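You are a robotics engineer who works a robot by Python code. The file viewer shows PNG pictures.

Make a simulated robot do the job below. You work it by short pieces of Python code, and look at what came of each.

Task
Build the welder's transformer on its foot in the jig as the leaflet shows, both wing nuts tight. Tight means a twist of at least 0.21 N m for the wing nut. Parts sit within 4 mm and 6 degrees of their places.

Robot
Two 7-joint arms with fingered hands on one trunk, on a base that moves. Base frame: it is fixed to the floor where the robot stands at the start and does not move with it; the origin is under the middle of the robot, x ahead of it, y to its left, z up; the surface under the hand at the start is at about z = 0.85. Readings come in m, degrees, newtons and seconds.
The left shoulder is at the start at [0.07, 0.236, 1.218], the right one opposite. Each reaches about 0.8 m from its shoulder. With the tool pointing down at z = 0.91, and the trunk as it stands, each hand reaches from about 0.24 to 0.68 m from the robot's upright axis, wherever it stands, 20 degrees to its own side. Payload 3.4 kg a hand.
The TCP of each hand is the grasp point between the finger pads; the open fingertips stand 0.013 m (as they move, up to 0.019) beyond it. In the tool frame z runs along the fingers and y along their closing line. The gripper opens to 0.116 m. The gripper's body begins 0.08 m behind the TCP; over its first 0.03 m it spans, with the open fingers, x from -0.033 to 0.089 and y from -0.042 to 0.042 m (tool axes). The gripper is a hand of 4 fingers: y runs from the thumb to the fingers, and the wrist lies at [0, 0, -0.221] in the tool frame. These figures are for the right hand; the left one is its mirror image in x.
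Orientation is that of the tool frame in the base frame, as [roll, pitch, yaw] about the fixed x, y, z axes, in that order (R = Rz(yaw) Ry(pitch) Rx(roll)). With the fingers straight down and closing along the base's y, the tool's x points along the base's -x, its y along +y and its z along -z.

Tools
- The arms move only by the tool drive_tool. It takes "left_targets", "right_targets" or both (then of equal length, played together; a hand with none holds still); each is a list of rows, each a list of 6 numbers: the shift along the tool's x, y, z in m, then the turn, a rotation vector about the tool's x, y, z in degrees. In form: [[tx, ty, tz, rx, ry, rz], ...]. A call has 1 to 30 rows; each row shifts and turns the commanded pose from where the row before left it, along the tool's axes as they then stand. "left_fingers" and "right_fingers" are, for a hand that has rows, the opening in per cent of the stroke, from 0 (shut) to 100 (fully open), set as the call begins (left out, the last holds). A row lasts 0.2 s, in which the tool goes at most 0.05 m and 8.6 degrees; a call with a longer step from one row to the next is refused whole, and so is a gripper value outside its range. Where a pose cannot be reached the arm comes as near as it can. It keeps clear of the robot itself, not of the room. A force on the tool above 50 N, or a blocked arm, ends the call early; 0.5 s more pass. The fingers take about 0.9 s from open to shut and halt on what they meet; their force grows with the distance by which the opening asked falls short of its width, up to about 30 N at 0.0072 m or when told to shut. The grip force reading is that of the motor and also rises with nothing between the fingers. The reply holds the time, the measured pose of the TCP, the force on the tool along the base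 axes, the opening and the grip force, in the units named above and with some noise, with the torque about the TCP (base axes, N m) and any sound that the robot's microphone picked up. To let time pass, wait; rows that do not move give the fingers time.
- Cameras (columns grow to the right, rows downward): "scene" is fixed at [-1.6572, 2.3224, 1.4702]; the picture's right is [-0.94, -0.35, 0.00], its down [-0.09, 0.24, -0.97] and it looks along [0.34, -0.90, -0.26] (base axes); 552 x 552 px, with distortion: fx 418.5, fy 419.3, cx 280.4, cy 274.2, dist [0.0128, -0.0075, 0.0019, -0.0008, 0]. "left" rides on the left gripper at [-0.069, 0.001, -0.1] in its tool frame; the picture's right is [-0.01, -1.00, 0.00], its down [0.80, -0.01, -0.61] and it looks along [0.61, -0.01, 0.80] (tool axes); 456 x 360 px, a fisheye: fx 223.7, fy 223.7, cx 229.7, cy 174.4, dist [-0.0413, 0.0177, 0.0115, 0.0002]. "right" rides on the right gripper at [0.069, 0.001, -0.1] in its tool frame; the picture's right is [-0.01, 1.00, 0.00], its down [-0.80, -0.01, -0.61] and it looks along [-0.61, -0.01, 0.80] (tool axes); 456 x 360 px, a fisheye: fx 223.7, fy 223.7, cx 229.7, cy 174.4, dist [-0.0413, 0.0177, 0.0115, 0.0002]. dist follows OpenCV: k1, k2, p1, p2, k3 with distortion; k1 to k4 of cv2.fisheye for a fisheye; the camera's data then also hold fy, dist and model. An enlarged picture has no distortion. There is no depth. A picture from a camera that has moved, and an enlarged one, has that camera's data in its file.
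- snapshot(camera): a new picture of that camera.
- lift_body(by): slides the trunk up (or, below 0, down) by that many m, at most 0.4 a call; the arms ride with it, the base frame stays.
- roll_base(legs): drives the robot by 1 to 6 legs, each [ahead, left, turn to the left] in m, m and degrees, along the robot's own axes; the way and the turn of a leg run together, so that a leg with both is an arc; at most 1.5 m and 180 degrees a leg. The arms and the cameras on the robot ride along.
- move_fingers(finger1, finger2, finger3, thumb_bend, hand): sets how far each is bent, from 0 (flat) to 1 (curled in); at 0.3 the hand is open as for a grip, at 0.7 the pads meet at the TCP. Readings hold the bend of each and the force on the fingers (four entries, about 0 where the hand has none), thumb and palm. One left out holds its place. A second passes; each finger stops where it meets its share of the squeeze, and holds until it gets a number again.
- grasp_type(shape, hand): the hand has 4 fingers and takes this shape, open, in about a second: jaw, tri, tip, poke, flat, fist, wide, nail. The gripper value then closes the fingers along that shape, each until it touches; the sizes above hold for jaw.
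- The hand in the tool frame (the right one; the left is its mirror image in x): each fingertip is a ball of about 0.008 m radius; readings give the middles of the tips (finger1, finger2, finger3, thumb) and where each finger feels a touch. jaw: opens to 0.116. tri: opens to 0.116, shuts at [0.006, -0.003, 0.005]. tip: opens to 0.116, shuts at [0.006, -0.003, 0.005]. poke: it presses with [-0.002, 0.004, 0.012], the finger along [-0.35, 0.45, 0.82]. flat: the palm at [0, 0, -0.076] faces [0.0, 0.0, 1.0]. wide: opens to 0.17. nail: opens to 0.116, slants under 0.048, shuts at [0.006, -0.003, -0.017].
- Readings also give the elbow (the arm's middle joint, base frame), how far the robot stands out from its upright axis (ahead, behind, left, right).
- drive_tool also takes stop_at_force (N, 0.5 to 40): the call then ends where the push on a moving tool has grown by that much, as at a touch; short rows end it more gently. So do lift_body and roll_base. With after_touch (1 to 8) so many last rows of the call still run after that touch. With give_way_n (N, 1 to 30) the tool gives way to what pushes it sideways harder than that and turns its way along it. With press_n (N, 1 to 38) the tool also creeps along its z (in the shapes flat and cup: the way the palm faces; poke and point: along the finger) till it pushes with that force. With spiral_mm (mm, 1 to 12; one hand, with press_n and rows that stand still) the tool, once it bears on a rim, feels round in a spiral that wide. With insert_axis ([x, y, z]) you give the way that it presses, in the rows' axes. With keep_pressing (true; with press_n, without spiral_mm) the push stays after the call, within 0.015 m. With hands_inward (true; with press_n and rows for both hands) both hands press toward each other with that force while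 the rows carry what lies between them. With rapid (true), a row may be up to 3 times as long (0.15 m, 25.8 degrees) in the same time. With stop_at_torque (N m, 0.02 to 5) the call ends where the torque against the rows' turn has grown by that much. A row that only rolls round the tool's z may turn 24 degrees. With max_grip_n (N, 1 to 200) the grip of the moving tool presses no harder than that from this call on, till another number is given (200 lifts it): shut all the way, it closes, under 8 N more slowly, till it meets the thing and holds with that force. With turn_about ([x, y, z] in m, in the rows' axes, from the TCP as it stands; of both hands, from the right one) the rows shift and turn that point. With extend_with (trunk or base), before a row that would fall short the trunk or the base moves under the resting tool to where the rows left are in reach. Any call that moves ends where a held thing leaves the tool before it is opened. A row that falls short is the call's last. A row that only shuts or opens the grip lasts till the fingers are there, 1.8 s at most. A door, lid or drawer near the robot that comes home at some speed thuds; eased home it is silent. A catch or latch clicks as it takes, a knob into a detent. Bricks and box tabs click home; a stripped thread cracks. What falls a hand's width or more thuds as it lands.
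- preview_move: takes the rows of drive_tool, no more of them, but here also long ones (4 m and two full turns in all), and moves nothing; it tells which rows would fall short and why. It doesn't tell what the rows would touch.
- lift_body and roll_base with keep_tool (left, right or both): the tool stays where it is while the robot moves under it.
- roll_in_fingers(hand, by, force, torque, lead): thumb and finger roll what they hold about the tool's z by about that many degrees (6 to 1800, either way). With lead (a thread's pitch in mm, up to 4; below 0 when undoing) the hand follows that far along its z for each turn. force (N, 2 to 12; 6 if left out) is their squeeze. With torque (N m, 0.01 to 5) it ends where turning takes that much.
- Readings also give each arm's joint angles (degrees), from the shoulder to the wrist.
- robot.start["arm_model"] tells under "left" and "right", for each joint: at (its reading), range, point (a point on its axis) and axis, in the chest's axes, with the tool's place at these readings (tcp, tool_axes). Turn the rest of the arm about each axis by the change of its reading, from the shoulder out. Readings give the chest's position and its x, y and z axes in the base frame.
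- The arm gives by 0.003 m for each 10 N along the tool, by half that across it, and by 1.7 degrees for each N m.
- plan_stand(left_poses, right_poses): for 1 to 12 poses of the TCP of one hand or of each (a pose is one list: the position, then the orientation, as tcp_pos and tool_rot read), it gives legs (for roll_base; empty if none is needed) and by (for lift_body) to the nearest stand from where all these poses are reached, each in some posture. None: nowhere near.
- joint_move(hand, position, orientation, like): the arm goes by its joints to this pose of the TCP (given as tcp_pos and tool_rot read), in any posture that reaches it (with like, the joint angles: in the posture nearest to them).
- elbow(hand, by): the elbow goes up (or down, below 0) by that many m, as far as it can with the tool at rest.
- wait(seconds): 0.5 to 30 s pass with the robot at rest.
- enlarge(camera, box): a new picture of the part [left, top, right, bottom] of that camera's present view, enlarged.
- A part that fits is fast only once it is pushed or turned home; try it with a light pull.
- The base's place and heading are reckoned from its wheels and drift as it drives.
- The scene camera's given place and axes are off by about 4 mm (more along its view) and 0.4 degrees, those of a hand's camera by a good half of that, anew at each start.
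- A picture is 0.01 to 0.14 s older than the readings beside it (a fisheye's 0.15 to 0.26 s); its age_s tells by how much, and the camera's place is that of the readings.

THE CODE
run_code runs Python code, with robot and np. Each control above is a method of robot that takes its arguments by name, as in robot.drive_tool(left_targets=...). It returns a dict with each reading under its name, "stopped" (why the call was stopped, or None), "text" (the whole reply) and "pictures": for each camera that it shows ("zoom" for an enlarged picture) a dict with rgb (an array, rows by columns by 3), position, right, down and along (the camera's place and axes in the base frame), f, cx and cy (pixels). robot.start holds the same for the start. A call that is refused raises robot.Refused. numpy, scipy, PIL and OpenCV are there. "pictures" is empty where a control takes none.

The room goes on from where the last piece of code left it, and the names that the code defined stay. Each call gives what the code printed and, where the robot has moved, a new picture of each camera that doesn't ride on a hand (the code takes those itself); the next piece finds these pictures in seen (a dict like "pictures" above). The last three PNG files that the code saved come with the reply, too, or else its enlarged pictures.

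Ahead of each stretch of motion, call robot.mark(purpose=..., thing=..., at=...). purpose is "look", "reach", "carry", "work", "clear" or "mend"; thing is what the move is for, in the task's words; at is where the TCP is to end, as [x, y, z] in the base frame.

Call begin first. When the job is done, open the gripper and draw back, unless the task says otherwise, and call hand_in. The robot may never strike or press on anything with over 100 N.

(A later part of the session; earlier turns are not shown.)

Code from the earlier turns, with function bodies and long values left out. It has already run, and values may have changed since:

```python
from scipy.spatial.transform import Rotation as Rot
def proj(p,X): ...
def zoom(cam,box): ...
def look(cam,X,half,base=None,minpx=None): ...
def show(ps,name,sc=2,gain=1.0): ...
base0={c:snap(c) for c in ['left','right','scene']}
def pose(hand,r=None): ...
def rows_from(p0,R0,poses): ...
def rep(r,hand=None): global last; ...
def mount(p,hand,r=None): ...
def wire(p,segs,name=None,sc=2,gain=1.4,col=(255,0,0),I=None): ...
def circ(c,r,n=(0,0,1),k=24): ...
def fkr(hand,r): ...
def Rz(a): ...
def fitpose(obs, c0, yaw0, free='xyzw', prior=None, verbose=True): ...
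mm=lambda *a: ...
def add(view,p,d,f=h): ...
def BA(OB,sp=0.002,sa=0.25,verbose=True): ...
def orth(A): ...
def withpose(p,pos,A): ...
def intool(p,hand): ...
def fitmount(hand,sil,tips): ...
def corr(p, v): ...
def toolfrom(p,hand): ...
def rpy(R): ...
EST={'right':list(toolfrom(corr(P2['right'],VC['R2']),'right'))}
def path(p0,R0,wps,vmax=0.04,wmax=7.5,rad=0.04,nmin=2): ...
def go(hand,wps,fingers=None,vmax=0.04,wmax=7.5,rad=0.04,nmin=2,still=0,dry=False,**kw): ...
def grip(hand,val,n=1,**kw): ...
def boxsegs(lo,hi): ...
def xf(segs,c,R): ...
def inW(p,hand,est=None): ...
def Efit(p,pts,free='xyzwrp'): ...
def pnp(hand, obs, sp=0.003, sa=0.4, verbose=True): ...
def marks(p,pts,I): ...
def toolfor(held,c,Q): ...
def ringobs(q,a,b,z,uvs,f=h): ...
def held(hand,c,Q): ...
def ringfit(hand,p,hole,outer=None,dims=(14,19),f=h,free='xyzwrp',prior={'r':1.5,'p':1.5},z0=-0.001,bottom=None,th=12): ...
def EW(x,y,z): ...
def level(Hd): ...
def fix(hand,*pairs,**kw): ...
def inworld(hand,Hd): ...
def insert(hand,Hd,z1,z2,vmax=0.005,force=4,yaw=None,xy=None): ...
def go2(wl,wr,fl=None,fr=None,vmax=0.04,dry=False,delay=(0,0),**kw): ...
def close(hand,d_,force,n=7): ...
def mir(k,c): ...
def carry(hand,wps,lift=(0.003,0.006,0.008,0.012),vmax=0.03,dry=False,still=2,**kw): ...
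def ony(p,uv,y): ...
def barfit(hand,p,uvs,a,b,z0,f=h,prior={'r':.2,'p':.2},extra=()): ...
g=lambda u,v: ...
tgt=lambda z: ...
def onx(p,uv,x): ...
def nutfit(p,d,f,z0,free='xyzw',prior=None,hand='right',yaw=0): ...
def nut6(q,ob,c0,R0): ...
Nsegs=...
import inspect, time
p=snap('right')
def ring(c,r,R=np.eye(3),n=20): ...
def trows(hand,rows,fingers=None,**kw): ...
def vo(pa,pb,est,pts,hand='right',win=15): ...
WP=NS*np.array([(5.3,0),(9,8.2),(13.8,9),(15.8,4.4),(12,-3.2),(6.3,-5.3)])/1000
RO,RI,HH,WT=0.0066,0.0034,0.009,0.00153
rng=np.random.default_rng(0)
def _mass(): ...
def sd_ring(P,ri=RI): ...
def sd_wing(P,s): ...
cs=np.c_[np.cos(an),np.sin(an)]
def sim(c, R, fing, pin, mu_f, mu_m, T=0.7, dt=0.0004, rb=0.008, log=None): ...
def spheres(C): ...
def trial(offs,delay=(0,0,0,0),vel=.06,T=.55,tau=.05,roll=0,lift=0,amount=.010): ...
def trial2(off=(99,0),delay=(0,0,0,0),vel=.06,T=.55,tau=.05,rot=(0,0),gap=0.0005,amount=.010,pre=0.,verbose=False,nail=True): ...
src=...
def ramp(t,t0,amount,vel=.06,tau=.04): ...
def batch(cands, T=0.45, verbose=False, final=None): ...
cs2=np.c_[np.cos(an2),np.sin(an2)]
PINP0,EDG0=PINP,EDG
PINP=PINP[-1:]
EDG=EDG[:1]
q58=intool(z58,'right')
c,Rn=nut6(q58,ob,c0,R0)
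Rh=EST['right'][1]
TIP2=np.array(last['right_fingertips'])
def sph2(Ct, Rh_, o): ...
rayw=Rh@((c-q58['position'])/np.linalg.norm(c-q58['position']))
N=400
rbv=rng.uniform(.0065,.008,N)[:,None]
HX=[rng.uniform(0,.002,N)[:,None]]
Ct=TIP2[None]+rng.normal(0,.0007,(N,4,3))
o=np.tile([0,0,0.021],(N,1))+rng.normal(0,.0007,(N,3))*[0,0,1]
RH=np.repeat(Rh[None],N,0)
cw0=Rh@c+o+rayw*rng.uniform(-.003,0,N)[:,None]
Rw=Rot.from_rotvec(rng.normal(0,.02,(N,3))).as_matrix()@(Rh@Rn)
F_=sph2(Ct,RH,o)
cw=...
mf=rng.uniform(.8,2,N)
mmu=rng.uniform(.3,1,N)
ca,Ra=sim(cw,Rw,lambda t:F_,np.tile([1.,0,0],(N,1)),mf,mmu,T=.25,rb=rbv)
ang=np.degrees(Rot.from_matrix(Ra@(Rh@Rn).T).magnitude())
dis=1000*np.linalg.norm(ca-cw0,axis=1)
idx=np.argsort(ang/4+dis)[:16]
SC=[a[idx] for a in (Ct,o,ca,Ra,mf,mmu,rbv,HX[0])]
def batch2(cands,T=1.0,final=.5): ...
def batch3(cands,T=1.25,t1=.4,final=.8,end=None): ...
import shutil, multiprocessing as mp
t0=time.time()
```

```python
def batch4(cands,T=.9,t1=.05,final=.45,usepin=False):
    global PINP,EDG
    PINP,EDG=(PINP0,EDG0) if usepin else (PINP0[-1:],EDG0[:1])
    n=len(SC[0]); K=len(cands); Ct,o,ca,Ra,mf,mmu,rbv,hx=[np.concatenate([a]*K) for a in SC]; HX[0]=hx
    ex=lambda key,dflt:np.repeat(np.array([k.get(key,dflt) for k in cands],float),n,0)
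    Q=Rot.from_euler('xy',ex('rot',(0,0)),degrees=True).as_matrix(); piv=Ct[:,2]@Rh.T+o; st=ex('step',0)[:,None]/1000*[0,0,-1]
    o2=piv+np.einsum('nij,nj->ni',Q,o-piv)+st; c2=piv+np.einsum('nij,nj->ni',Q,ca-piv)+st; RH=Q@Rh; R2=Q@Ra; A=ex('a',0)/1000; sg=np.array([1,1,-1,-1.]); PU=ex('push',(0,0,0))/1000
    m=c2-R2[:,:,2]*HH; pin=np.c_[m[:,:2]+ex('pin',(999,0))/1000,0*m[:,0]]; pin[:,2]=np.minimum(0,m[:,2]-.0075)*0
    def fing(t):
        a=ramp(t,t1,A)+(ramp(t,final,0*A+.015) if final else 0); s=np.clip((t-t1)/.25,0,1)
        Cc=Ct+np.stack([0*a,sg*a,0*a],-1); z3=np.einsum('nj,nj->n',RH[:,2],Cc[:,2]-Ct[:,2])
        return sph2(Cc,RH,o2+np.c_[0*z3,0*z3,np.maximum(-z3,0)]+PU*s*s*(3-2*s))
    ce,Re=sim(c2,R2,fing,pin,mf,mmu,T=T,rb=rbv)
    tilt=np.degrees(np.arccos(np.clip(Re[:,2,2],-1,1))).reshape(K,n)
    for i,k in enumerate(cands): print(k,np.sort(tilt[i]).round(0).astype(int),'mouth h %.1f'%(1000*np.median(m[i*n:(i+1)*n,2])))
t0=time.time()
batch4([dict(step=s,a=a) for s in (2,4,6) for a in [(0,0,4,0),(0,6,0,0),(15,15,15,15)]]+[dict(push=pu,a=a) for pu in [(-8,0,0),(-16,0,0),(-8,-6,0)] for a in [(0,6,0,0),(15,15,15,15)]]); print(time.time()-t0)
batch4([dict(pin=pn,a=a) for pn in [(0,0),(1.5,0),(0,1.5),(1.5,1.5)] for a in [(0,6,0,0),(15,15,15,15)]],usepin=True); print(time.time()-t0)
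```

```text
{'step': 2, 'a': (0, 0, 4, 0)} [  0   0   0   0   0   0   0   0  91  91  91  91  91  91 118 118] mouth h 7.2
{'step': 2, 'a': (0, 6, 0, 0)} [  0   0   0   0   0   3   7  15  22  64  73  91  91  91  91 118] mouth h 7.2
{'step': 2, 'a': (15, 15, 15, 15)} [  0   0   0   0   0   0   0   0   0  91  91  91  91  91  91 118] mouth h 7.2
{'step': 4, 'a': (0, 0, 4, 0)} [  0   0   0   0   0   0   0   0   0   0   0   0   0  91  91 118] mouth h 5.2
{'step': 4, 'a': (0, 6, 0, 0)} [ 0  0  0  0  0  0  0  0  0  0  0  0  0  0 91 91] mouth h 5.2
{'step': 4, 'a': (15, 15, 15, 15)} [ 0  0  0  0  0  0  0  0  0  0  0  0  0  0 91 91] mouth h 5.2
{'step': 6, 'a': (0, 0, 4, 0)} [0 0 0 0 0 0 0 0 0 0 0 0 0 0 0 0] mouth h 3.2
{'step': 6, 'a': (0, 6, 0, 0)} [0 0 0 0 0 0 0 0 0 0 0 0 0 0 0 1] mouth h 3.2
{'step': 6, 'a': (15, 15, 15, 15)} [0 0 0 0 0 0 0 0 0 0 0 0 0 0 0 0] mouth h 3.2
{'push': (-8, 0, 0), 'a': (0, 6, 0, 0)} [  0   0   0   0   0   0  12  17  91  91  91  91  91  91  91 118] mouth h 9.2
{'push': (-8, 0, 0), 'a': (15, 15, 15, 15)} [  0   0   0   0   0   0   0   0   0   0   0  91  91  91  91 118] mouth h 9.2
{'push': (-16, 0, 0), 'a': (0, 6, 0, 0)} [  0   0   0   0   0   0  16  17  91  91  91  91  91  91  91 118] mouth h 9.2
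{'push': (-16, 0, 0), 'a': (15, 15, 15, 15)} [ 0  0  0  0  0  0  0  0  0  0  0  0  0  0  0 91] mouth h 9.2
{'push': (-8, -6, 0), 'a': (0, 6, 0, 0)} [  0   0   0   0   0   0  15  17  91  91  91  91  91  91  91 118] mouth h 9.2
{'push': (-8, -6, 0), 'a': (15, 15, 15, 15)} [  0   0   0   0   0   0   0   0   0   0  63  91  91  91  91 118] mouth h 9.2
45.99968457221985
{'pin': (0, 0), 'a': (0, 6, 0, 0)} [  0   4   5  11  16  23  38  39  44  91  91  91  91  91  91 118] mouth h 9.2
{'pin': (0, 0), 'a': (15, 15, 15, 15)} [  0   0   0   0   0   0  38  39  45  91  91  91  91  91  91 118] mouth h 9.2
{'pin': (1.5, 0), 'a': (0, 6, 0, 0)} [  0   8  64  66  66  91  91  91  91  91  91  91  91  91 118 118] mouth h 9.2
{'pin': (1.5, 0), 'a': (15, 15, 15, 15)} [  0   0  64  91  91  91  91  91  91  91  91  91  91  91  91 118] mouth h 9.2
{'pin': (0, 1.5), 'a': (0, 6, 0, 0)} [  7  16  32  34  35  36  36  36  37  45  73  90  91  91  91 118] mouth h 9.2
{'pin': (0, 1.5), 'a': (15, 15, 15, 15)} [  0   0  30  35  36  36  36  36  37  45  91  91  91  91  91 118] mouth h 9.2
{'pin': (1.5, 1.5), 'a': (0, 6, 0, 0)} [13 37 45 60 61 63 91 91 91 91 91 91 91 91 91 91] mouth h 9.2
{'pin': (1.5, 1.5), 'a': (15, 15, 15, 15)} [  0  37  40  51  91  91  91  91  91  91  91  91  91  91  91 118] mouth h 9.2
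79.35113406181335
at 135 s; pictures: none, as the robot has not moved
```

```python
PINP,EDG=PINP0[-1:],EDG0[:1]
t0=time.time()
batch2([dict(a=(a1,a2,a3,a4),dl=(0,.25,.25,0)) for a1,a4 in [(0,6),(0,10),(-4,6),(-8,8),(-12,12),(-16,16)] for a2,a3 in [(6,0),(0,5),(10,10)]],T=1.15,final=.7); print(time.time()-t0)
```

```text
{'a': (0, 6, 0, 6), 'dl': (0, 0.25, 0.25, 0)} [  0   0   0   0   0  12  12  17  75  78  91  91  91  91  91 118] mouth [-1.7 10.6  4.1] ax [ 0.51 -0.    0.61]
{'a': (0, 0, 5, 6), 'dl': (0, 0.25, 0.25, 0)} [  0   0   0   0   0   0  91  91  91  91  91  91  91  91 118 118] mouth [ 0.9 14.6  6.5] ax [ 0.93 -0.02 -0.02]
{'a': (0, 10, 10, 6), 'dl': (0, 0.25, 0.25, 0)} [  0   0   0   0   0   0  91  91  91  91  91  91  91  91 118 118] mouth [ 1.4 14.8  6.5] ax [ 0.93 -0.09 -0.02]
{'a': (0, 6, 0, 10), 'dl': (0, 0.25, 0.25, 0)} [  0   0   0   0   0  12  12  17  72  78  79  91  91  91  91 118] mouth [-2.  10.2  4. ] ax [0.51 0.   0.64]
{'a': (0, 0, 5, 10), 'dl': (0, 0.25, 0.25, 0)} [  0   0   0   0   0   0  91  91  91  91  91  91  91  91 118 118] mouth [ 0.2 14.4  6.5] ax [ 0.93  0.   -0.02]
{'a': (0, 10, 10, 10), 'dl': (0, 0.25, 0.25, 0)} [  0   0   0   0   0   0  91  91  91  91  91  91  91  91 118 118] mouth [ 0.3 14.6  6.5] ax [ 0.93 -0.   -0.02]
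{'a': (-4, 6, 0, 6), 'dl': (0, 0.25, 0.25, 0)} [  0   0   0   0   0   0   1   2  13  66  67  76  91  91  91 118] mouth [-2.7 12.3  0.8] ax [ 0.1  -0.    0.99]
{'a': (-4, 0, 5, 6), 'dl': (0, 0.25, 0.25, 0)} [ 0  0  0  0  0 91 91 91 91 91 91 91 91 91 91 91] mouth [-0.2 20.6  6.5] ax [ 0.99  0.   -0.02]
{'a': (-4, 10, 10, 6), 'dl': (0, 0.25, 0.25, 0)} [  0   0   0   0  91  91  91  91  91  91  91  91  91  91 118 118] mouth [ 2.2 20.9  6.5] ax [ 0.98 -0.05 -0.02]
{'a': (-8, 6, 0, 8), 'dl': (0, 0.25, 0.25, 0)} [ 0  0  0  0  1  3 16 22 67 68 71 76 77 77 91 91] mouth [-2.  13.6  4.2] ax [ 0.57 -0.    0.66]
{'a': (-8, 0, 5, 8), 'dl': (0, 0.25, 0.25, 0)} [  0   0   0   0   0   1   3   7  18  62  91  91  91  91  91 118] mouth [-2.4 16.8  1.4] ax [ 0.12 -0.    0.97]
{'a': (-8, 10, 10, 8), 'dl': (0, 0.25, 0.25, 0)} [  0   0   0   0   0   0  91  91  91  91  91  91  91 118 118 118] mouth [ 1.3 23.6  6.5] ax [ 0.86 -0.   -0.02]
{'a': (-12, 6, 0, 12), 'dl': (0, 0.25, 0.25, 0)} [ 0  0  0  1  4  6  8 46 54 69 71 71 74 75 75 81] mouth [-1.2 15.3  5. ] ax [ 0.76 -0.01  0.64]
{'a': (-12, 0, 5, 12), 'dl': (0, 0.25, 0.25, 0)} [ 0  0  0  0  0  1  3  9  9 22 67 74 91 91 91 91] mouth [-2.7 18.3  1. ] ax [ 0.01 -0.    0.99]
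{'a': (-12, 10, 10, 12), 'dl': (0, 0.25, 0.25, 0)} [  0   0   0   0   0   1  17  19  61  91  91  91  91  91 102 118] mouth [-0.8 21.1  3.9] ax [ 0.54 -0.    0.71]
{'a': (-16, 6, 0, 16), 'dl': (0, 0.25, 0.25, 0)} [ 0  0  0  2  3  3  4 24 72 73 74 74 75 75 76 81] mouth [-1.7 17.   4.4] ax [ 0.67 -0.    0.61]
{'a': (-16, 0, 5, 16), 'dl': (0, 0.25, 0.25, 0)} [ 0  0  0  0  0  1  2  3 39 64 69 70 73 76 77 92] mouth [-2.6 19.1  2.2] ax [ 0.32 -0.    0.89]
{'a': (-16, 10, 10, 16), 'dl': (0, 0.25, 0.25, 0)} [  0   0   0   0   1   1   1   4  70  73  75  77  91  91  91 118] mouth [-0.9 22.   3.3] ax [0.44 0.01 0.67]
63.277894258499146
at 135 s; pictures: none, as the robot has not moved
```

```python
Ct,o,ca,Ra,mf,mmu,rbv,hx=SC; HX[0]=hx; sg=np.array([1,1,-1,-1.])
for A in ([0,6,0,0],[0,0,4,0]):
    A=np.array(A)/1000*np.ones((16,1)); log=[]
    def fing(t):
        a=ramp(t,.0,A); Cc=Ct+np.stack([0*a,sg*a,0*a],-1); z3=(Cc[:,2]-Ct[:,2])@Rh[2]
        return sph2(Cc,np.repeat(Rh[None],16,0),o+np.c_[0*z3,0*z3,np.maximum(-z3,0)])
    ce,Re=sim(ca,Ra,fing,np.tile([1.,0,0],(16,1)),mf,mmu,T=.4,rb=rbv,log=log)
    for t,a,b in log[:12]: print(round(t,2),*['| %s %s'%((1000*(a-b[:,:,2]*HH)[i]).round(0),b[i,:2,2].round(2)) for i in range(4)])
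    print(np.c_[1000*(ce-Re[:,:,2]*HH),Re[:,:,2],Re[:,:,0],mmu].round(2))
```

```text
0.0 | [-5.  6.  9.] [ 0.18 -0.19] | [-4.  6. 10.] [ 0.19 -0.2 ] | [-5.  6. 11.] [ 0.18 -0.2 ] | [-5.  5.  8.] [ 0.17 -0.13]
0.02 | [-5.  6.  9.] [ 0.18 -0.19] | [-4.  6. 10.] [ 0.19 -0.21] | [-5.  6. 11.] [ 0.18 -0.2 ] | [-5.  5.  8.] [ 0.17 -0.14]
0.04 | [-5.  6.  9.] [ 0.18 -0.19] | [-4.  6. 10.] [ 0.19 -0.21] | [-5.  6. 11.] [ 0.18 -0.2 ] | [-5.  5.  8.] [ 0.17 -0.14]
0.06 | [-5.  6.  9.] [ 0.18 -0.19] | [-4.  6. 10.] [ 0.19 -0.21] | [-5.  6. 11.] [ 0.18 -0.2 ] | [-5.  5.  8.] [ 0.17 -0.14]
0.08 | [-5.  6.  9.] [ 0.18 -0.19] | [-4.  6. 10.] [ 0.19 -0.21] | [-5.  6. 11.] [ 0.18 -0.2 ] | [-5.  5.  8.] [ 0.17 -0.14]
0.1 | [-5.  6.  9.] [ 0.18 -0.19] | [-4.  6. 10.] [ 0.19 -0.21] | [-5.  6. 11.] [ 0.18 -0.2 ] | [-5.  5.  8.] [ 0.17 -0.14]
0.12 | [-5.  6.  9.] [ 0.18 -0.19] | [-4.  6. 10.] [ 0.19 -0.21] | [-5.  6. 11.] [ 0.18 -0.2 ] | [-5.  5.  8.] [ 0.17 -0.14]
0.14 | [-5.  6.  9.] [ 0.18 -0.19] | [-4.  6. 10.] [ 0.19 -0.21] | [-5.  6. 11.] [ 0.18 -0.2 ] | [-5.  5.  8.] [ 0.17 -0.14]
0.16 | [-5.  6.  9.] [ 0.18 -0.19] | [-4.  6. 10.] [ 0.19 -0.21] | [-5.  6. 11.] [ 0.18 -0.2 ] | [-5.  5.  8.] [ 0.17 -0.14]
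0.18 | [-5.  6.  9.] [ 0.18 -0.19] | [-4.  6. 10.] [ 0.19 -0.21] | [-5.  6. 11.] [ 0.18 -0.2 ] | [-5.  5.  8.] [ 0.17 -0.14]
0.2 | [-5.  6.  9.] [ 0.18 -0.19] | [-4.  6. 10.] [ 0.19 -0.21] | [-5.  6. 11.] [ 0.18 -0.2 ] | [-5.  5.  8.] [ 0.17 -0.14]
0.22 | [-5.  6.  9.] [ 0.18 -0.19] | [-4.  6. 10.] [ 0.19 -0.21] | [-5.  6. 11.] [ 0.18 -0.2 ] | [-5.  5.  8.] [ 0.17 -0.14]
[[-4.75  5.8   9.16  0.18 -0.19  0.97  0.84 -0.48 -0.25  0.62]
 [-4.28  6.29 10.34  0.19 -0.21  0.96  0.83 -0.49 -0.27  0.97]
 [-4.77  6.47 11.04  0.18 -0.2   0.96  0.84 -0.48 -0.26  0.4 ]
 [-4.79  4.95  7.93  0.17 -0.14  0.98  0.84 -0.49 -0.21  0.41]
 [-4.72  5.43  8.18  0.17 -0.19  0.97  0.87 -0.44 -0.24  0.89]
 [-4.37  4.93  7.1   0.18 -0.14  0.97  0.84 -0.49 -0.22  0.76]
 [-5.36  6.18 10.11  0.2  -0.19  0.96  0.84 -0.47 -0.26  0.82]
 [-4.22  5.    9.48  0.16 -0.16  0.97  0.86 -0.47 -0.22  0.59]
 [-4.08  4.96  8.53  0.13 -0.22  0.97  0.86 -0.47 -0.22  0.55]
 [-4.69  4.22  9.42  0.16 -0.17  0.97  0.84 -0.49 -0.23  0.55]
 [-4.3   4.45  9.11  0.18 -0.19  0.97  0.83 -0.5  -0.25  0.98]
 [-4.16  5.08  9.66  0.2  -0.15  0.97  0.83 -0.5  -0.25  0.89]
 [-4.91  4.87  9.31  0.16 -0.19  0.97  0.84 -0.48 -0.24  0.42]
 [-4.25  5.92  7.79  0.16 -0.18  0.97  0.83 -0.5  -0.23  0.44]
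 [-4.13  6.46  8.38  0.15 -0.15  0.98  0.84 -0.5  -0.21  0.63]
 [-4.47  4.59  7.88  0.2  -0.18  0.96  0.84 -0.48 -0.26  0.75]]
0.0 | [-5.  6.  9.] [ 0.18 -0.19] | [-4.  6. 10.] [ 0.19 -0.2 ] | [-5.  6. 11.] [ 0.18 -0.2 ] | [-5.  5.  8.] [ 0.17 -0.13]
0.02 | [-5.  6.  9.] [ 0.18 -0.2 ] | [-4.  6. 10.] [ 0.19 -0.21] | [-5.  7. 11.] [ 0.18 -0.21] | [-5.  5.  7.] [ 0.2  -0.16]
0.04 | [-5.  6.  9.] [ 0.21 -0.21] | [-4.  7.  9.] [ 0.24 -0.21] | [-5.  7. 10.] [ 0.22 -0.17] | [-5.  6.  5.] [ 0.35 -0.24]
0.06 | [-5.  7.  7.] [ 0.31 -0.26] | [-5.  7.  6.] [ 0.4  -0.23] | [-5.  7. 10.] [ 0.28 -0.11] | [-5.  6.  4.] [ 0.47 -0.28]
0.08 | [-5.  8.  4.] [ 0.5  -0.33] | [-5.  8.  4.] [ 0.57 -0.26] | [-5.  7.  9.] [ 0.45 -0.01] | [-5.  6.  4.] [ 0.51 -0.29]
0.1 | [-5.  8.  4.] [ 0.58 -0.34] | [-4.  8.  5.] [ 0.65 -0.26] | [-6.  7.  6.] [0.71 0.07] | [-5.  6.  4.] [ 0.52 -0.3 ]
0.12 | [-4.  8.  5.] [ 0.63 -0.35] | [-4.  8.  5.] [ 0.69 -0.25] | [-5.  8.  6.] [0.89 0.07] | [-5.  6.  4.] [ 0.53 -0.3 ]
0.14 | [-4.  8.  4.] [ 0.62 -0.3 ] | [-4.  8.  5.] [ 0.71 -0.19] | [-3.  8.  7.] [0.99 0.07] | [-5.  7.  4.] [ 0.52 -0.29]
0.16 | [-4.  9.  4.] [ 0.62 -0.26] | [-4.  9.  5.] [ 0.75 -0.13] | [ 0. 10.  9.] [0.96 0.02] | [-5.  7.  4.] [ 0.5  -0.26]
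0.18 | [-4.  9.  4.] [ 0.61 -0.21] | [-3.  9.  5.] [ 0.8  -0.08] | [ 3. 12. 10.] [ 0.87 -0.07] | [-5.  7.  3.] [ 0.46 -0.22]
0.2 | [-4. 10.  4.] [ 0.6  -0.16] | [-3.  9.  6.] [ 0.88 -0.02] | [ 4. 13. 10.] [ 0.87 -0.09] | [-5.  7.  3.] [ 0.39 -0.17]
0.22 | [-4. 10.  4.] [ 0.56 -0.12] | [-2. 10.  6.] [0.95 0.04] | [ 4. 13. 10.] [ 0.87 -0.09] | [-5.  7.  3.] [ 0.38 -0.2 ]
[[-5.07 11.25  1.11  0.18 -0.03  0.98  0.44 -0.89 -0.11  0.62]
 [ 1.58 17.58  6.56  1.   -0.08 -0.02 -0.07 -0.98  0.2   0.97]
 [ 3.85 12.9  10.01  0.87 -0.09 -0.48 -0.1  -0.99 -0.    0.4 ]
 [-4.88  7.42  2.7   0.33 -0.26  0.91  0.6  -0.68 -0.41  0.41]
 [ 1.55 17.37  6.55  0.99 -0.13 -0.02 -0.12 -0.97  0.22  0.89]
 [ 1.9  16.3   6.55  1.   -0.06 -0.02 -0.06 -0.97  0.23  0.76]
 [ 0.12 16.38  6.53  0.99 -0.12 -0.02 -0.11 -0.96  0.27  0.82]
 [ 2.68 16.51  6.55  0.99 -0.11 -0.02 -0.1  -0.97  0.23  0.59]
 [-3.37  8.84 -0.03  0.   -0.    1.    0.4  -0.92 -0.    0.55]
 [-4.74  7.57  2.83  0.3  -0.33  0.9   0.52 -0.73 -0.44  0.55]
 [-4.21  7.91  3.17  0.41 -0.28  0.87  0.54 -0.7  -0.47  0.98]
 [ 0.96 16.56  6.55  1.   -0.1  -0.02 -0.09 -0.97  0.24  0.89]
 [ 3.43 17.18  6.54  0.97 -0.22 -0.02 -0.21 -0.94  0.28  0.42]
 [ 4.28 18.33  6.55  0.98 -0.19 -0.02 -0.18 -0.94  0.28  0.44]
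 [ 4.18 11.55 10.01  0.88  0.04 -0.48  0.04 -1.   -0.    0.63]
 [-3.22  9.94  1.92  0.02 -0.3   0.95  0.33 -0.9  -0.29  0.75]]
at 135 s; pictures: none, as the robot has not moved
```

```python
sA=look('scene',[0.59,-0.03,0.852],0.03,base0['scene'],minpx=25); show([sA],'r14.png',1.6,gain=1.3)
zA=zoom('right',[0,80,140,290]); show([zA,p],'r15.png',gain=1.3); print(sA['f'],sA['rgb'].shape,np.linalg.norm(sA['position']-[0.59,-0.03,0.852]))
```

```text
4635.7 (552, 552, 3) 3.3114747228387533
at 135 s; pictures: r14.png, r15.png
```

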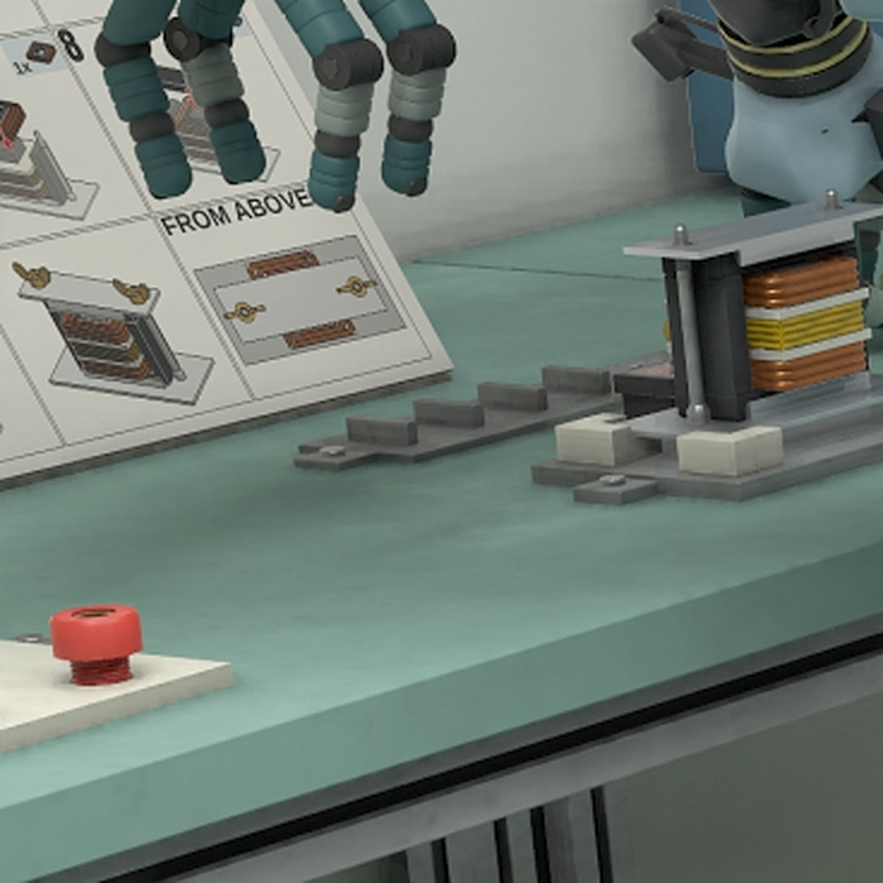

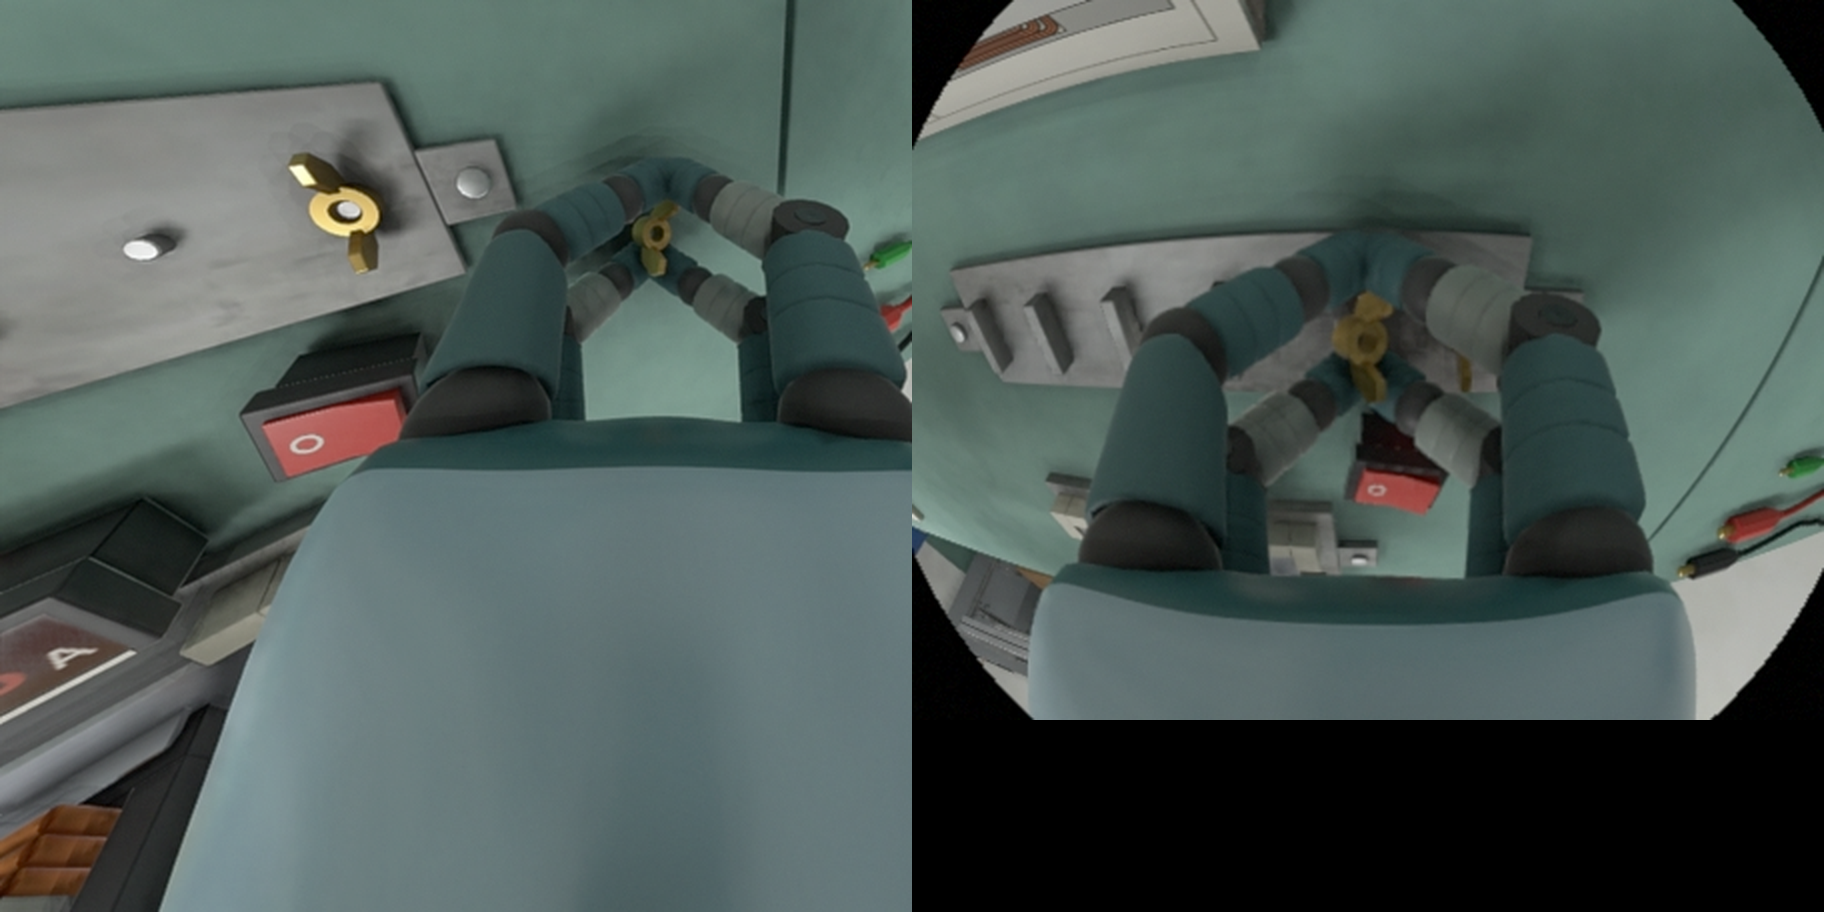

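```python
s2=src.replace('for d,n in (sd_ring(L,0.),sd_wing(L,1),sd_wing(L,-1)):','for (d,n),ex_ in ((sd_ring(L,0.),HX[0]),(sd_wing(L,1),0),(sd_wing(L,-1),0)):').replace('D.append(rb-d)','D.append(rb-ex_-d)')
a_=s2.index("        Pw=PINP+pin"); b_=s2.index("        D,Nn,Pp,Vo,Mu=")
s2=s2[:a_]+'''        e0,en,hs=pin; et=np.cross([0,0,1.],en)
        dd=np.stack([-((Pw-e0[:,None])*en[:,None]).sum(-1),Pw[...,2]-hs],-1); j=dd.argmax(-1)[...,None]
        D.append(-dd.max(-1));Nn.append(np.where(j==1,[0,0,1.],-en[:,None]));Pp.append(Pw);Vo.append(0*Pw);Mu.append(mu_m[:,None]+0*D[-1])
        Pw=e0[:,None]+et[:,None]*np.linspace(-.012,.012,17)[:,None]+[0,0,hs]; d,n=sd_ring((Pw-o[:,None])@R,-.003); D.append(-d);Nn.append(-n@R.transpose(0,2,1));Pp.append(Pw);Vo.append(0*Pw);Mu.append(mu_m[:,None]+0*d)
'''+s2[b_:]
exec(s2.replace('def sim(','def simS('))
VER=np.r_[np.c_[RO*cs2,-HH*np.ones(24)],np.c_[RO*cs,np.zeros(12)],[(s*x,y,z) for s in(1,-1) for y in(WT,-WT) for x,z in WP[1:5]],[(x,y,z) for y in(WT,-WT) for x,z in (WP[4]*.66+WP[5]*.34,WP[4]*.33+WP[5]*.67,WP[4]*.66+WP[3]*.34,WP[4]*.33+WP[3]*.67)]]
def batch5(cands,T=.9,final=.45):
    n=len(SC[0]); K=len(cands); Ct,o,ca,Ra,mf,mmu,rbv,hx=[np.concatenate([a]*K) for a in SC]; HX[0]=hx
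    ex=lambda key,dflt:np.repeat(np.array([k.get(key,dflt) for k in cands],float),n,0)
    A=ex('a',0)/1000; sg=np.array([1,1,-1,-1.]); RH=np.repeat(Rh[None],K*n,0); an_=np.radians(ex('dir',0)); en=np.c_[np.cos(an_),np.sin(an_),0*an_]
    m=ca-Ra[:,:,2]*HH; e0=m*[1,1,0]+en*ex('d',9)[:,None]/1000
    def fing(t):
        a=ramp(t,.02,A)+(ramp(t,final,0*A+.015) if final else 0); Cc=Ct+np.stack([0*a,sg*a,0*a],-1); z3=(Cc[:,2]-Ct[:,2])@Rh[2]
        return sph2(Cc,RH,o+np.c_[0*z3,0*z3,np.maximum(-z3,0)])
    ce,Re=simS(ca,Ra,fing,(e0,en,.003),mf,mmu,T=T,rb=rbv)
    tilt=np.degrees(np.arccos(np.clip(Re[:,2,2],-1,1))).reshape(K,n)
    for i,k in enumerate(cands): print(k,np.sort(tilt[i]).round(0).astype(int))
t0=time.time()
batch5([dict(d=d,dir=dr,a=a) for d in (-4,2,6,8,10) for dr in (-20,) for a in [(0,0,4,0),(15,15,15,15)]]+[dict(d=d,dir=dr,a=a) for d in (6,8) for dr in (10,-45) for a in [(0,0,4,0),(15,15,15,15)]]); print(time.time()-t0)
```

```text
{'d': -4, 'dir': -20, 'a': (0, 0, 4, 0)} [  0   0   0   0   0   0   0   0   0  91  91  91  91  91 118 118]
{'d': -4, 'dir': -20, 'a': (15, 15, 15, 15)} [ 0  0  0  0  0  0  0  0  0  0 91 91 91 91 91 91]
{'d': 2, 'dir': -20, 'a': (0, 0, 4, 0)} [ 19  21  22  22  22  23  23  23  23  91  91  91  91  91 118 118]
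{'d': 2, 'dir': -20, 'a': (15, 15, 15, 15)} [20 22 23 23 23 23 24 24 24 25 91 91 91 91 92 92]
{'d': 6, 'dir': -20, 'a': (0, 0, 4, 0)} [ 0  0  0  0  0 68 70 80 82 91 91 91 91 91 91 91]
{'d': 6, 'dir': -20, 'a': (15, 15, 15, 15)} [ 0  0  0  0 75 76 77 78 79 82 84 85 87 87 87 91]
{'d': 8, 'dir': -20, 'a': (0, 0, 4, 0)} [ 0  0  0  0 70 87 87 87 91 91 91 91 91 91 91 91]
{'d': 8, 'dir': -20, 'a': (15, 15, 15, 15)} [ 0  0  0  0  0  0  0 85 86 87 91 91 91 91 91 91]
{'d': 10, 'dir': -20, 'a': (0, 0, 4, 0)} [ 0  0  0  0 83 91 91 91 91 91 91 91 91 91 91 91]
{'d': 10, 'dir': -20, 'a': (15, 15, 15, 15)} [ 0  0  0  0  0  0  0 91 91 91 91 91 91 91 91 91]
{'d': 6, 'dir': 10, 'a': (0, 0, 4, 0)} [  0   0   9  17  20  22  48  52  59  68  71  71  72  91  94 134]
{'d': 6, 'dir': 10, 'a': (15, 15, 15, 15)} [ 0  0  0  0  0  0  1  1 14 14 59 67 67 68 91 93]
{'d': 6, 'dir': -45, 'a': (0, 0, 4, 0)} [ 0  0  0  0  0  0 87 91 91 91 91 91 91 91 91 91]
{'d': 6, 'dir': -45, 'a': (15, 15, 15, 15)} [  0   0   0   0   0   0   0  91  91  91  91  91  91  91  91 116]
{'d': 8, 'dir': 10, 'a': (0, 0, 4, 0)} [  0   0   0   1  26  27  62  63  66  67  70  82  82  91 118 118]
{'d': 8, 'dir': 10, 'a': (15, 15, 15, 15)} [ 0  0  0  0  0  0  0  0  0 14 14 15 15 16 69 91]
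{'d': 8, 'dir': -45, 'a': (0, 0, 4, 0)} [ 0  0  0  0 91 91 91 91 91 91 91 91 91 91 91 91]
{'d': 8, 'dir': -45, 'a': (15, 15, 15, 15)} [ 0  0  0  0  0  0  0 91 91 91 91 91 91 91 91 91]
73.36284232139587
at 135 s; pictures: none, as the robot has not moved
```

```python
VER=VER[:52]
t0=time.time()
batch3([dict(rot=(rx,ry),a=(15,15,15,15)) for rx in (6,12,18,24,30) for ry in (0,-6,-12,-18,-24)],T=.8,t1=.3,final=0); print(time.time()-t0)
```

```text
{'rot': (6, 0), 'a': (15, 15, 15, 15)} [ 0  0  0  0  0  0  0  0 45 60 91 91 91 91 91 91] before: tilt 19 rim 6.4
{'rot': (6, -6), 'a': (15, 15, 15, 15)} [  0   0   0   0   0   0   0   0   6  13  67  91  91  91  91 118] before: tilt 14 rim 8.4
{'rot': (6, -12), 'a': (15, 15, 15, 15)} [  0   0   0   0   0   0   0   0  45  91  91 118 118 118 118 118] before: tilt 12 rim 10.2
{'rot': (6, -18), 'a': (15, 15, 15, 15)} [  0   0   0  11  91  91  91  91  91  91 118 118 118 118 118 118] before: tilt 19 rim 11.2
{'rot': (6, -24), 'a': (15, 15, 15, 15)} [  0  45  91  91  91  91  91  91 118 118 118 118 118 118 118 118] before: tilt 25 rim 11.9
{'rot': (12, 0), 'a': (15, 15, 15, 15)} [  0   0   0   0   0   0   8  11  12  14  45  68  69  81  91 118] before: tilt 23 rim 5.5
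{'rot': (12, -6), 'a': (15, 15, 15, 15)} [  0   0   0   0   0   0   0   0   0   0  10  45  91  91  91 118] before: tilt 35 rim 0.9
{'rot': (12, -12), 'a': (15, 15, 15, 15)} [  0   0   0   0   0   0   0   0   0   0  14  45  91  91 118 118] before: tilt 13 rim 9.4
{'rot': (12, -18), 'a': (15, 15, 15, 15)} [  0   0   0   0   0   0   0   0   2   6  19  45  91  91  91 118] before: tilt 17 rim 11.1
{'rot': (12, -24), 'a': (15, 15, 15, 15)} [  0   0   0  15  45  91  91  91  91  91  91 118 118 118 118 118] before: tilt 25 rim 11.5
{'rot': (18, 0), 'a': (15, 15, 15, 15)} [  0   0   0   0   0   3   9   9  10  45  64  91  91  91  91 118] before: tilt 30 rim 4.1
{'rot': (18, -6), 'a': (15, 15, 15, 15)} [  0   0   0   0   0   0   0   0   0   5   9  14  91  91  91 118] before: tilt 36 rim -0.0
{'rot': (18, -12), 'a': (15, 15, 15, 15)} [ 0  0  0  0  0  0  0  0  0  0  0 45 91 91 91 91] before: tilt 27 rim -0.0
{'rot': (18, -18), 'a': (15, 15, 15, 15)} [  0   0   0   0   0   0   0   0  16  45  65  91  91  91 118 118] before: tilt 12 rim 10.5
{'rot': (18, -24), 'a': (15, 15, 15, 15)} [  0   0   0   0   0   5  12  45  91  91  91  91  91 118 118 118] before: tilt 24 rim 11.3
{'rot': (24, 0), 'a': (15, 15, 15, 15)} [ 0  0  0  0  0  0  8 45 63 69 91 91 91 91 91 91] before: tilt 36 rim 1.0
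{'rot': (24, -6), 'a': (15, 15, 15, 15)} [  0   0   0   0   0   0   0   0   0   0   6  16  91  91  91 118] before: tilt 34 rim -0.1
{'rot': (24, -12), 'a': (15, 15, 15, 15)} [  0   0   0   0   0   0   0   7  11  11  12  45  58  68  91 118] before: tilt 32 rim -0.1
{'rot': (24, -18), 'a': (15, 15, 15, 15)} [  0   0   0   0   0   0   6  12  15  45  91  91  91  91 118 118] before: tilt 16 rim 9.5
{'rot': (24, -24), 'a': (15, 15, 15, 15)} [  0   0   0   0   0   0   4   6  13  45  91  91  91 118 118 118] before: tilt 12 rim 11.2
{'rot': (30, 0), 'a': (15, 15, 15, 15)} [  0   0   0   0   0   0   0   2  64  69  90  91  91  91  91 118] before: tilt 42 rim -0.1
{'rot': (30, -6), 'a': (15, 15, 15, 15)} [ 0  0  0  0  0  0  0  0  5 11 14 45 45 58 69 91] before: tilt 38 rim -0.1
{'rot': (30, -12), 'a': (15, 15, 15, 15)} [ 0  0  0  0  0  0  0  0  0  0  8 15 73 75 91 91] before: tilt 35 rim -0.1
{'rot': (30, -18), 'a': (15, 15, 15, 15)} [ 0  0  0  0  0  0 12 12 59 73 74 75 91 91 91 91] before: tilt 36 rim -0.1
{'rot': (30, -24), 'a': (15, 15, 15, 15)} [  0   0   0   0   0   5   8  13  45  45  91  91  91  91 118 118] before: tilt 16 rim 10.1
62.31642127037048
at 135 s; pictures: none, as the robot has not moved
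```

```python
sB=look('scene',[0.585,-0.303,0.865],0.03,base0['scene'],minpx=20)
tp=np.array([0.5898,-0.3082,0.8707]); print(sB['f'])
def ball(cn,r,pic): 
    a=pic['right'];b=pic['down']; return ring(cn,r,np.c_[a,b,np.cross(a,b)])
segs=xf(Nsegs,tp+Rh@c,Rh@Rn); bl=sum([ball(tp+Rh@t,.008,sB) for t in TIP2[1:3]],[])
uv=proj(sB,(tp+Rh@c)[None])[0]; print(uv)
I0=wire(sB,[],sc=8); I=wire(sB,segs,sc=8); I=wire(sB,bl,sc=8,col=(0,255,255),I=I)
box=[int(8*(uv[0]-55)),int(8*(uv[1]-55)),int(8*(uv[0]+55)),int(8*(uv[1]+55))]
show([np.array(I0.crop(box)),np.array(I.crop(box))],'r16.png',1)
```

```text
5785.2
[279.2733 274.4054]
at 135 s; pictures: r16.png
```

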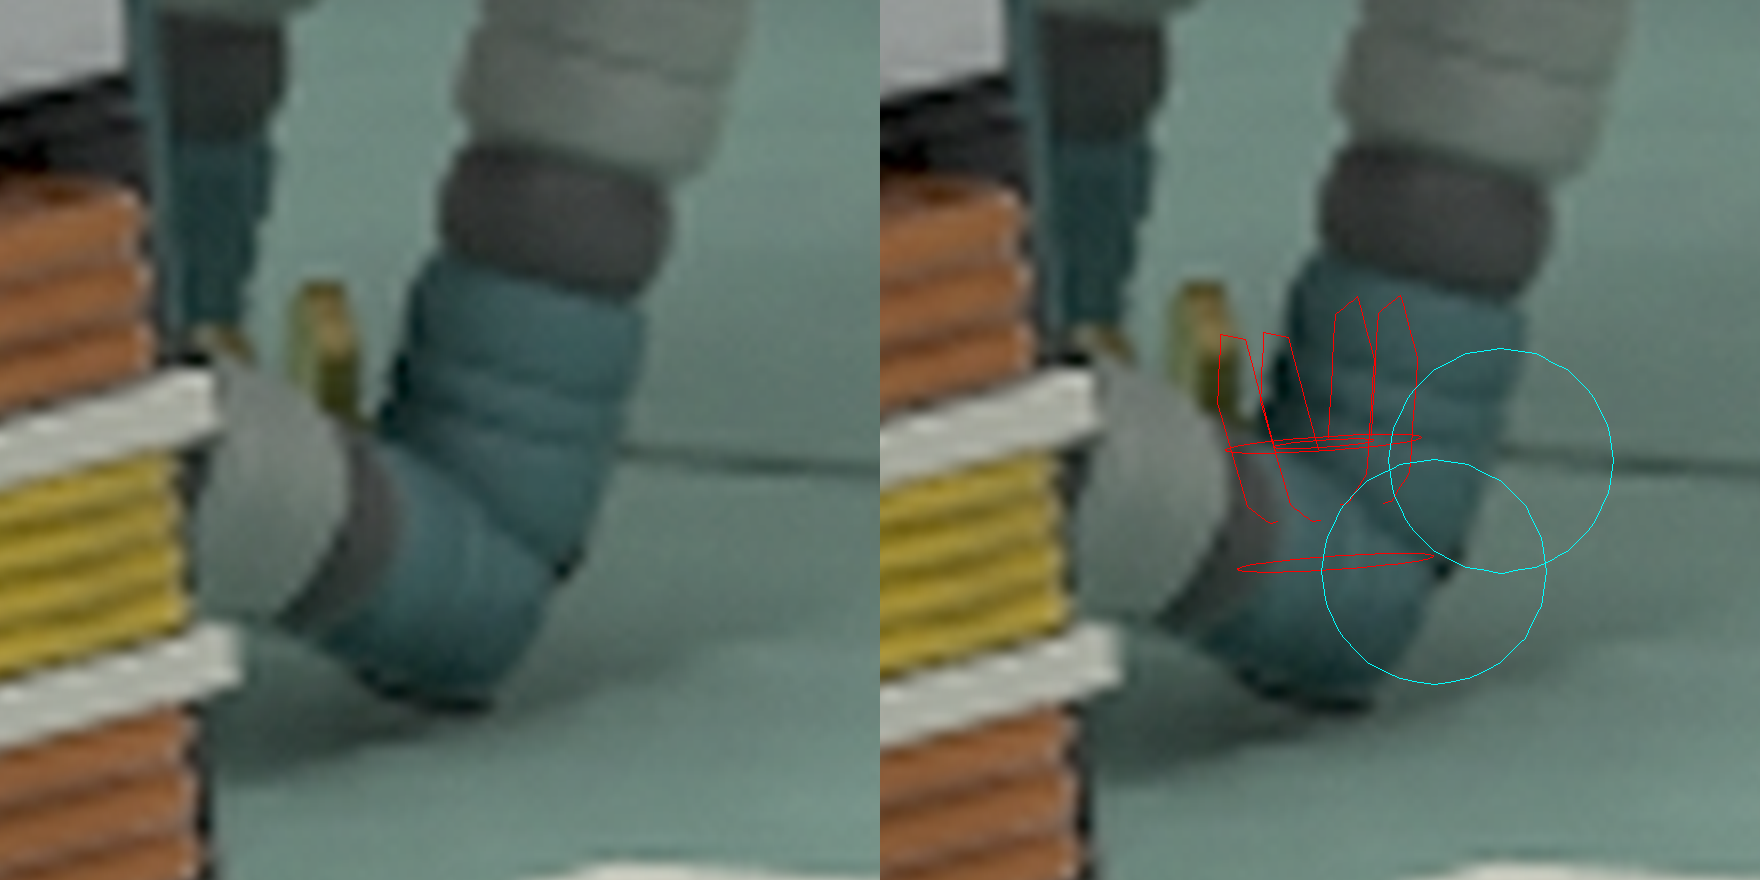

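```python
import itertools
t0=time.time()
batch3([dict(rot=(15,-10),a=a) for a in itertools.product((0,12),repeat=4)]+[dict(rot=(15,-10),a=a) for a in [(0,0,3,0),(0,0,6,0),(3,0,0,0),(0,3,3,0)]],T=1.1,t1=.3,final=.7); print(time.time()-t0)
```

```text
{'rot': (15, -10), 'a': (0, 0, 0, 0)} [ 0  0  0  0  0  0  0  0  0  0  1 45 91 91 91 91] before: tilt 29 rim 5.0
{'rot': (15, -10), 'a': (0, 0, 0, 12)} [ 0  0  0  0  0  0  0  0  0  1 45 79 91 91 91 91] before: tilt 29 rim 5.0
{'rot': (15, -10), 'a': (0, 0, 12, 0)} [  0   0   0   0   0   0   0   0   0   0  45  91  91  91 118 118] before: tilt 29 rim 5.0
{'rot': (15, -10), 'a': (0, 0, 12, 12)} [  0   0   0   0   0   0   0   0   0   0  45  91  91  91 118 118] before: tilt 29 rim 5.0
{'rot': (15, -10), 'a': (0, 12, 0, 0)} [ 0  0  0  0  0  0  0  0  0  0  1 45 91 91 91 91] before: tilt 29 rim 5.0
{'rot': (15, -10), 'a': (0, 12, 0, 12)} [ 0  0  0  0  0  0  0  0  0  1 45 79 91 91 91 91] before: tilt 29 rim 5.0
{'rot': (15, -10), 'a': (0, 12, 12, 0)} [  0   0   0   0   0   0   0   0   0   0  45  91  91  91 118 118] before: tilt 29 rim 5.0
{'rot': (15, -10), 'a': (0, 12, 12, 12)} [  0   0   0   0   0   0   0   0   0   0  45  91  91  91 118 118] before: tilt 29 rim 5.0
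{'rot': (15, -10), 'a': (12, 0, 0, 0)} [  0   0   0   0   0   0   0   0   0   0  45  91  91  91  91 118] before: tilt 29 rim 5.0
{'rot': (15, -10), 'a': (12, 0, 0, 12)} [  0   0   0   0   0   0   0   0   0  45  79  91  91  91  91 118] before: tilt 29 rim 5.0
{'rot': (15, -10), 'a': (12, 0, 12, 0)} [ 0  0  0  0  0  0  0  0  0  0  0 45 91 91 91 91] before: tilt 29 rim 5.0
{'rot': (15, -10), 'a': (12, 0, 12, 12)} [ 0  0  0  0  0  0  0  0  0  0  0 45 91 91 91 91] before: tilt 29 rim 5.0
{'rot': (15, -10), 'a': (12, 12, 0, 0)} [  0   0   0   0   0   0   0   0   0   0  45  91  91  91  91 118] before: tilt 29 rim 5.0
{'rot': (15, -10), 'a': (12, 12, 0, 12)} [  0   0   0   0   0   0   0   0   0  45  79  91  91  91  91 118] before: tilt 29 rim 5.0
{'rot': (15, -10), 'a': (12, 12, 12, 0)} [ 0  0  0  0  0  0  0  0  0  0  0 45 91 91 91 91] before: tilt 29 rim 5.0
{'rot': (15, -10), 'a': (12, 12, 12, 12)} [ 0  0  0  0  0  0  0  0  0  0  0 45 91 91 91 91] before: tilt 29 rim 5.0
{'rot': (15, -10), 'a': (0, 0, 3, 0)} [  0   0   0   0   0   0   0   0   0  45  91  91  91  91 118 118] before: tilt 29 rim 5.0
{'rot': (15, -10), 'a': (0, 0, 6, 0)} [  0   0   0   0   0   0   0   0   0  45  91  91  91  91 118 118] before: tilt 29 rim 5.0
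{'rot': (15, -10), 'a': (3, 0, 0, 0)} [  0   0   0   0   0   0   0   0   0   0  45  91  91  91  91 118] before: tilt 29 rim 5.0
{'rot': (15, -10), 'a': (0, 3, 3, 0)} [  0   0   0   0   0   0   0   0   0  45  91  91  91  91 118 118] before: tilt 29 rim 5.0
70.52895998954773
at 135 s; pictures: none, as the robot has not moved
```

```python
ZY=lambda y:np.interp(y,[-.012,-.003,.0035,.008,.012,.03],[-.004,.0006,.0033,.004,.0045,.006])
def batch6(cands,ts=(.02,.3,.6),T=1.0,quiet=False):
    # cand: steps = list of (a4 mm, rot2) increments, one per ts
    n=len(SC[0]); K=len(cands); Ct,o,ca,Ra,mf,mmu,rbv,hx=[np.concatenate([a]*K) for a in SC]; HX[0]=hx
    A=np.repeat(np.array([[s[:4] for s in k] for k in cands],float),n,0)/1000; RV=np.radians(np.repeat(np.array([[list(s[4:6])+[0] if len(s)>4 else [0,0,0] for s in k] for k in cands],float),n,0))
    sg=np.array([1,1,-1,-1.]); y0=Ct[:,:,1]*sg; piv=Ct[:,2]@Rh.T+o
    def fing(t):
        a=sum(ramp(t,t_,A[:,i]) for i,t_ in enumerate(ts)); ss=[np.clip((t-t_)/.25,0,1) for t_ in ts]
        RH=Rot.from_rotvec(sum(RV[:,i]*s*s*(3-2*s) for i,s in enumerate(ss))).as_matrix()@Rh
        Cc=Ct+np.stack([0*a,sg*a,ZY(y0+a)-ZY(y0)],-1); o2=piv-np.einsum('nij,nj->ni',RH,Ct[:,2]); z3=np.einsum('nj,nj->n',RH[:,2],Cc[:,2]-Ct[:,2])
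        return sph2(Cc,RH,o2-np.c_[0*z3,0*z3,z3])
    log=[]; ce,Re=sim(ca,Ra,fing,np.tile([1.,0,0],(K*n,1)),mf,mmu,T=T,rb=rbv,log=log)
    tilt=np.degrees(np.arccos(np.clip(Re[:,2,2],-1,1))).reshape(K,n)
    for i,k in enumerate(cands):
        st=[]
        for t_ in ts[1:]:
            _,cb,Rb=log[int(t_/.02)]; sl=slice(i*n,(i+1)*n); st.append('%.0f/%.1f'%(np.median(np.degrees(np.arccos(Rb[sl,2,2]))),1000*np.median((cb-Rb[:,:,2]*HH)[sl,2])))
        if not quiet: print(k[:-1],(tilt[i]<20).sum(),np.sort(tilt[i]).round(0).astype(int)[8:],st)
    return tilt
OP=(15,15,15,15); t0=time.time()
cands=[[s1,s2_,OP] for s1 in [(0,6,-7,0),(0,6,-7,0,0,-6),(0,9,-10,0),(-3,6,-7,3)] for s2_ in [(0,0,5,0),(0,0,9,0),(0,0,0,0),(0,-3,8,0)]]
_=batch6(cands,ts=(.02,.32,.72),T=1.15); print(time.time()-t0)
```

```text
[(0, 6, -7, 0), (0, 0, 5, 0)] 8 [ 61  75  91  91  91  91 118 119] ['21/7.9', '16/8.8']
[(0, 6, -7, 0), (0, 0, 9, 0)] 5 [ 91  91  91  91  91 118 118 118] ['21/7.9', '68/5.8']
[(0, 6, -7, 0), (0, 0, 0, 0)] 6 [65 66 67 68 69 70 76 81] ['21/7.9', '21/7.9']
[(0, 6, -7, 0), (0, -3, 8, 0)] 6 [ 91  91  91  91  91 118 118 118] ['21/7.9', '34/5.6']
[(0, 6, -7, 0, 0, -6), (0, 0, 5, 0)] 8 [ 60  65  67  91  91  91  91 105] ['13/8.9', '10/10.0']
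[(0, 6, -7, 0, 0, -6), (0, 0, 9, 0)] 10 [ 0  0 91 91 91 91 91 91] ['13/8.9', '33/3.5']
[(0, 6, -7, 0, 0, -6), (0, 0, 0, 0)] 11 [ 0  0  6 23 63 63 63 68] ['13/8.9', '13/8.9']
[(0, 6, -7, 0, 0, -6), (0, -3, 8, 0)] 13 [  0   0   0  13  19  91  91 118] ['13/8.9', '11/9.6']
[(0, 9, -10, 0), (0, 0, 5, 0)] 5 [65 66 68 69 71 77 91 91] ['27/7.3', '19/8.2']
[(0, 9, -10, 0), (0, 0, 9, 0)] 10 [15 19 62 91 91 91 91 91] ['27/7.3', '15/8.9']
[(0, 9, -10, 0), (0, 0, 0, 0)] 4 [69 70 70 70 71 72 73 78] ['27/7.3', '27/7.3']
[(0, 9, -10, 0), (0, -3, 8, 0)] 9 [  9  75  91  91  91  91 118 119] ['27/7.3', '16/8.8']
[(-3, 6, -7, 3), (0, 0, 5, 0)] 8 [ 20  62  70  73  91  91  91 119] ['23/7.6', '16/8.5']
[(-3, 6, -7, 3), (0, 0, 9, 0)] 11 [  4  15  20  61  71  73 102 111] ['23/7.6', '13/9.2']
[(-3, 6, -7, 3), (0, 0, 0, 0)] 6 [69 69 69 70 72 75 78 81] ['23/7.6', '23/7.6']
[(-3, 6, -7, 3), (0, -3, 8, 0)] 10 [  1   1  20  64  67  76  91 102] ['23/7.6', '14/9.0']
62.06615209579468
at 135 s; pictures: none, as the robot has not moved
```

```python
p0,R_=EST['right']; piv=p0+R_@TIP2[2]; rv=np.radians([14,-9,0]); ps=[]
for s in (.1,.3,.55,.78,.93,1.):
    Q=Rot.from_rotvec(rv*s).as_matrix(); ps.append((piv+Q@(p0-piv)+[0,0,.0008*min(1,2*s)],Q@R_))
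robot.mark(purpose='mend',thing='wing nut',at=[float(v) for v in ps[-1][0]])
trows('right',rows_from(p0,R_,ps)+[[0]*6]*2)
z59=zoom('right',[180,115,280,215]); s59=look('scene',[0.585,-0.303,0.865],0.03,base0['scene'],minpx=15); show([z59],'r17.png',gain=1.3); show([s59],'r18.png',1.5,gain=1.3)
```

```text
t 137.1 stopped None
right [0.5887, -0.3095, 0.8735] [165.4, -21.5, -3.5] F [0.3, -2.9, 5.1] T [-0.03, 0.04, 0.03] w 0.0001 gf 5.0 ff [0.1, 0.1, 9.6, 0.0, 0.1, 0.1]
  q [71.5, 63.4, -97.2, 114.9, -134.9, 75.7, -21.6] tips [[0.0187, 0.0048, 0.0029], [-0.0187, -0.0043, -0.001], [-0.0185, -0.0113, 0.0037], [0.0189, -0.0036, 0.003]]
  > right joints allow a turn about the tool's z of: [200.0, -160.0]
  est [ 0.5897 -0.3118  0.8709] [165.64 -21.51  -3.1 ]
at 137 s; pictures: scene, r17.png, r18.png
```

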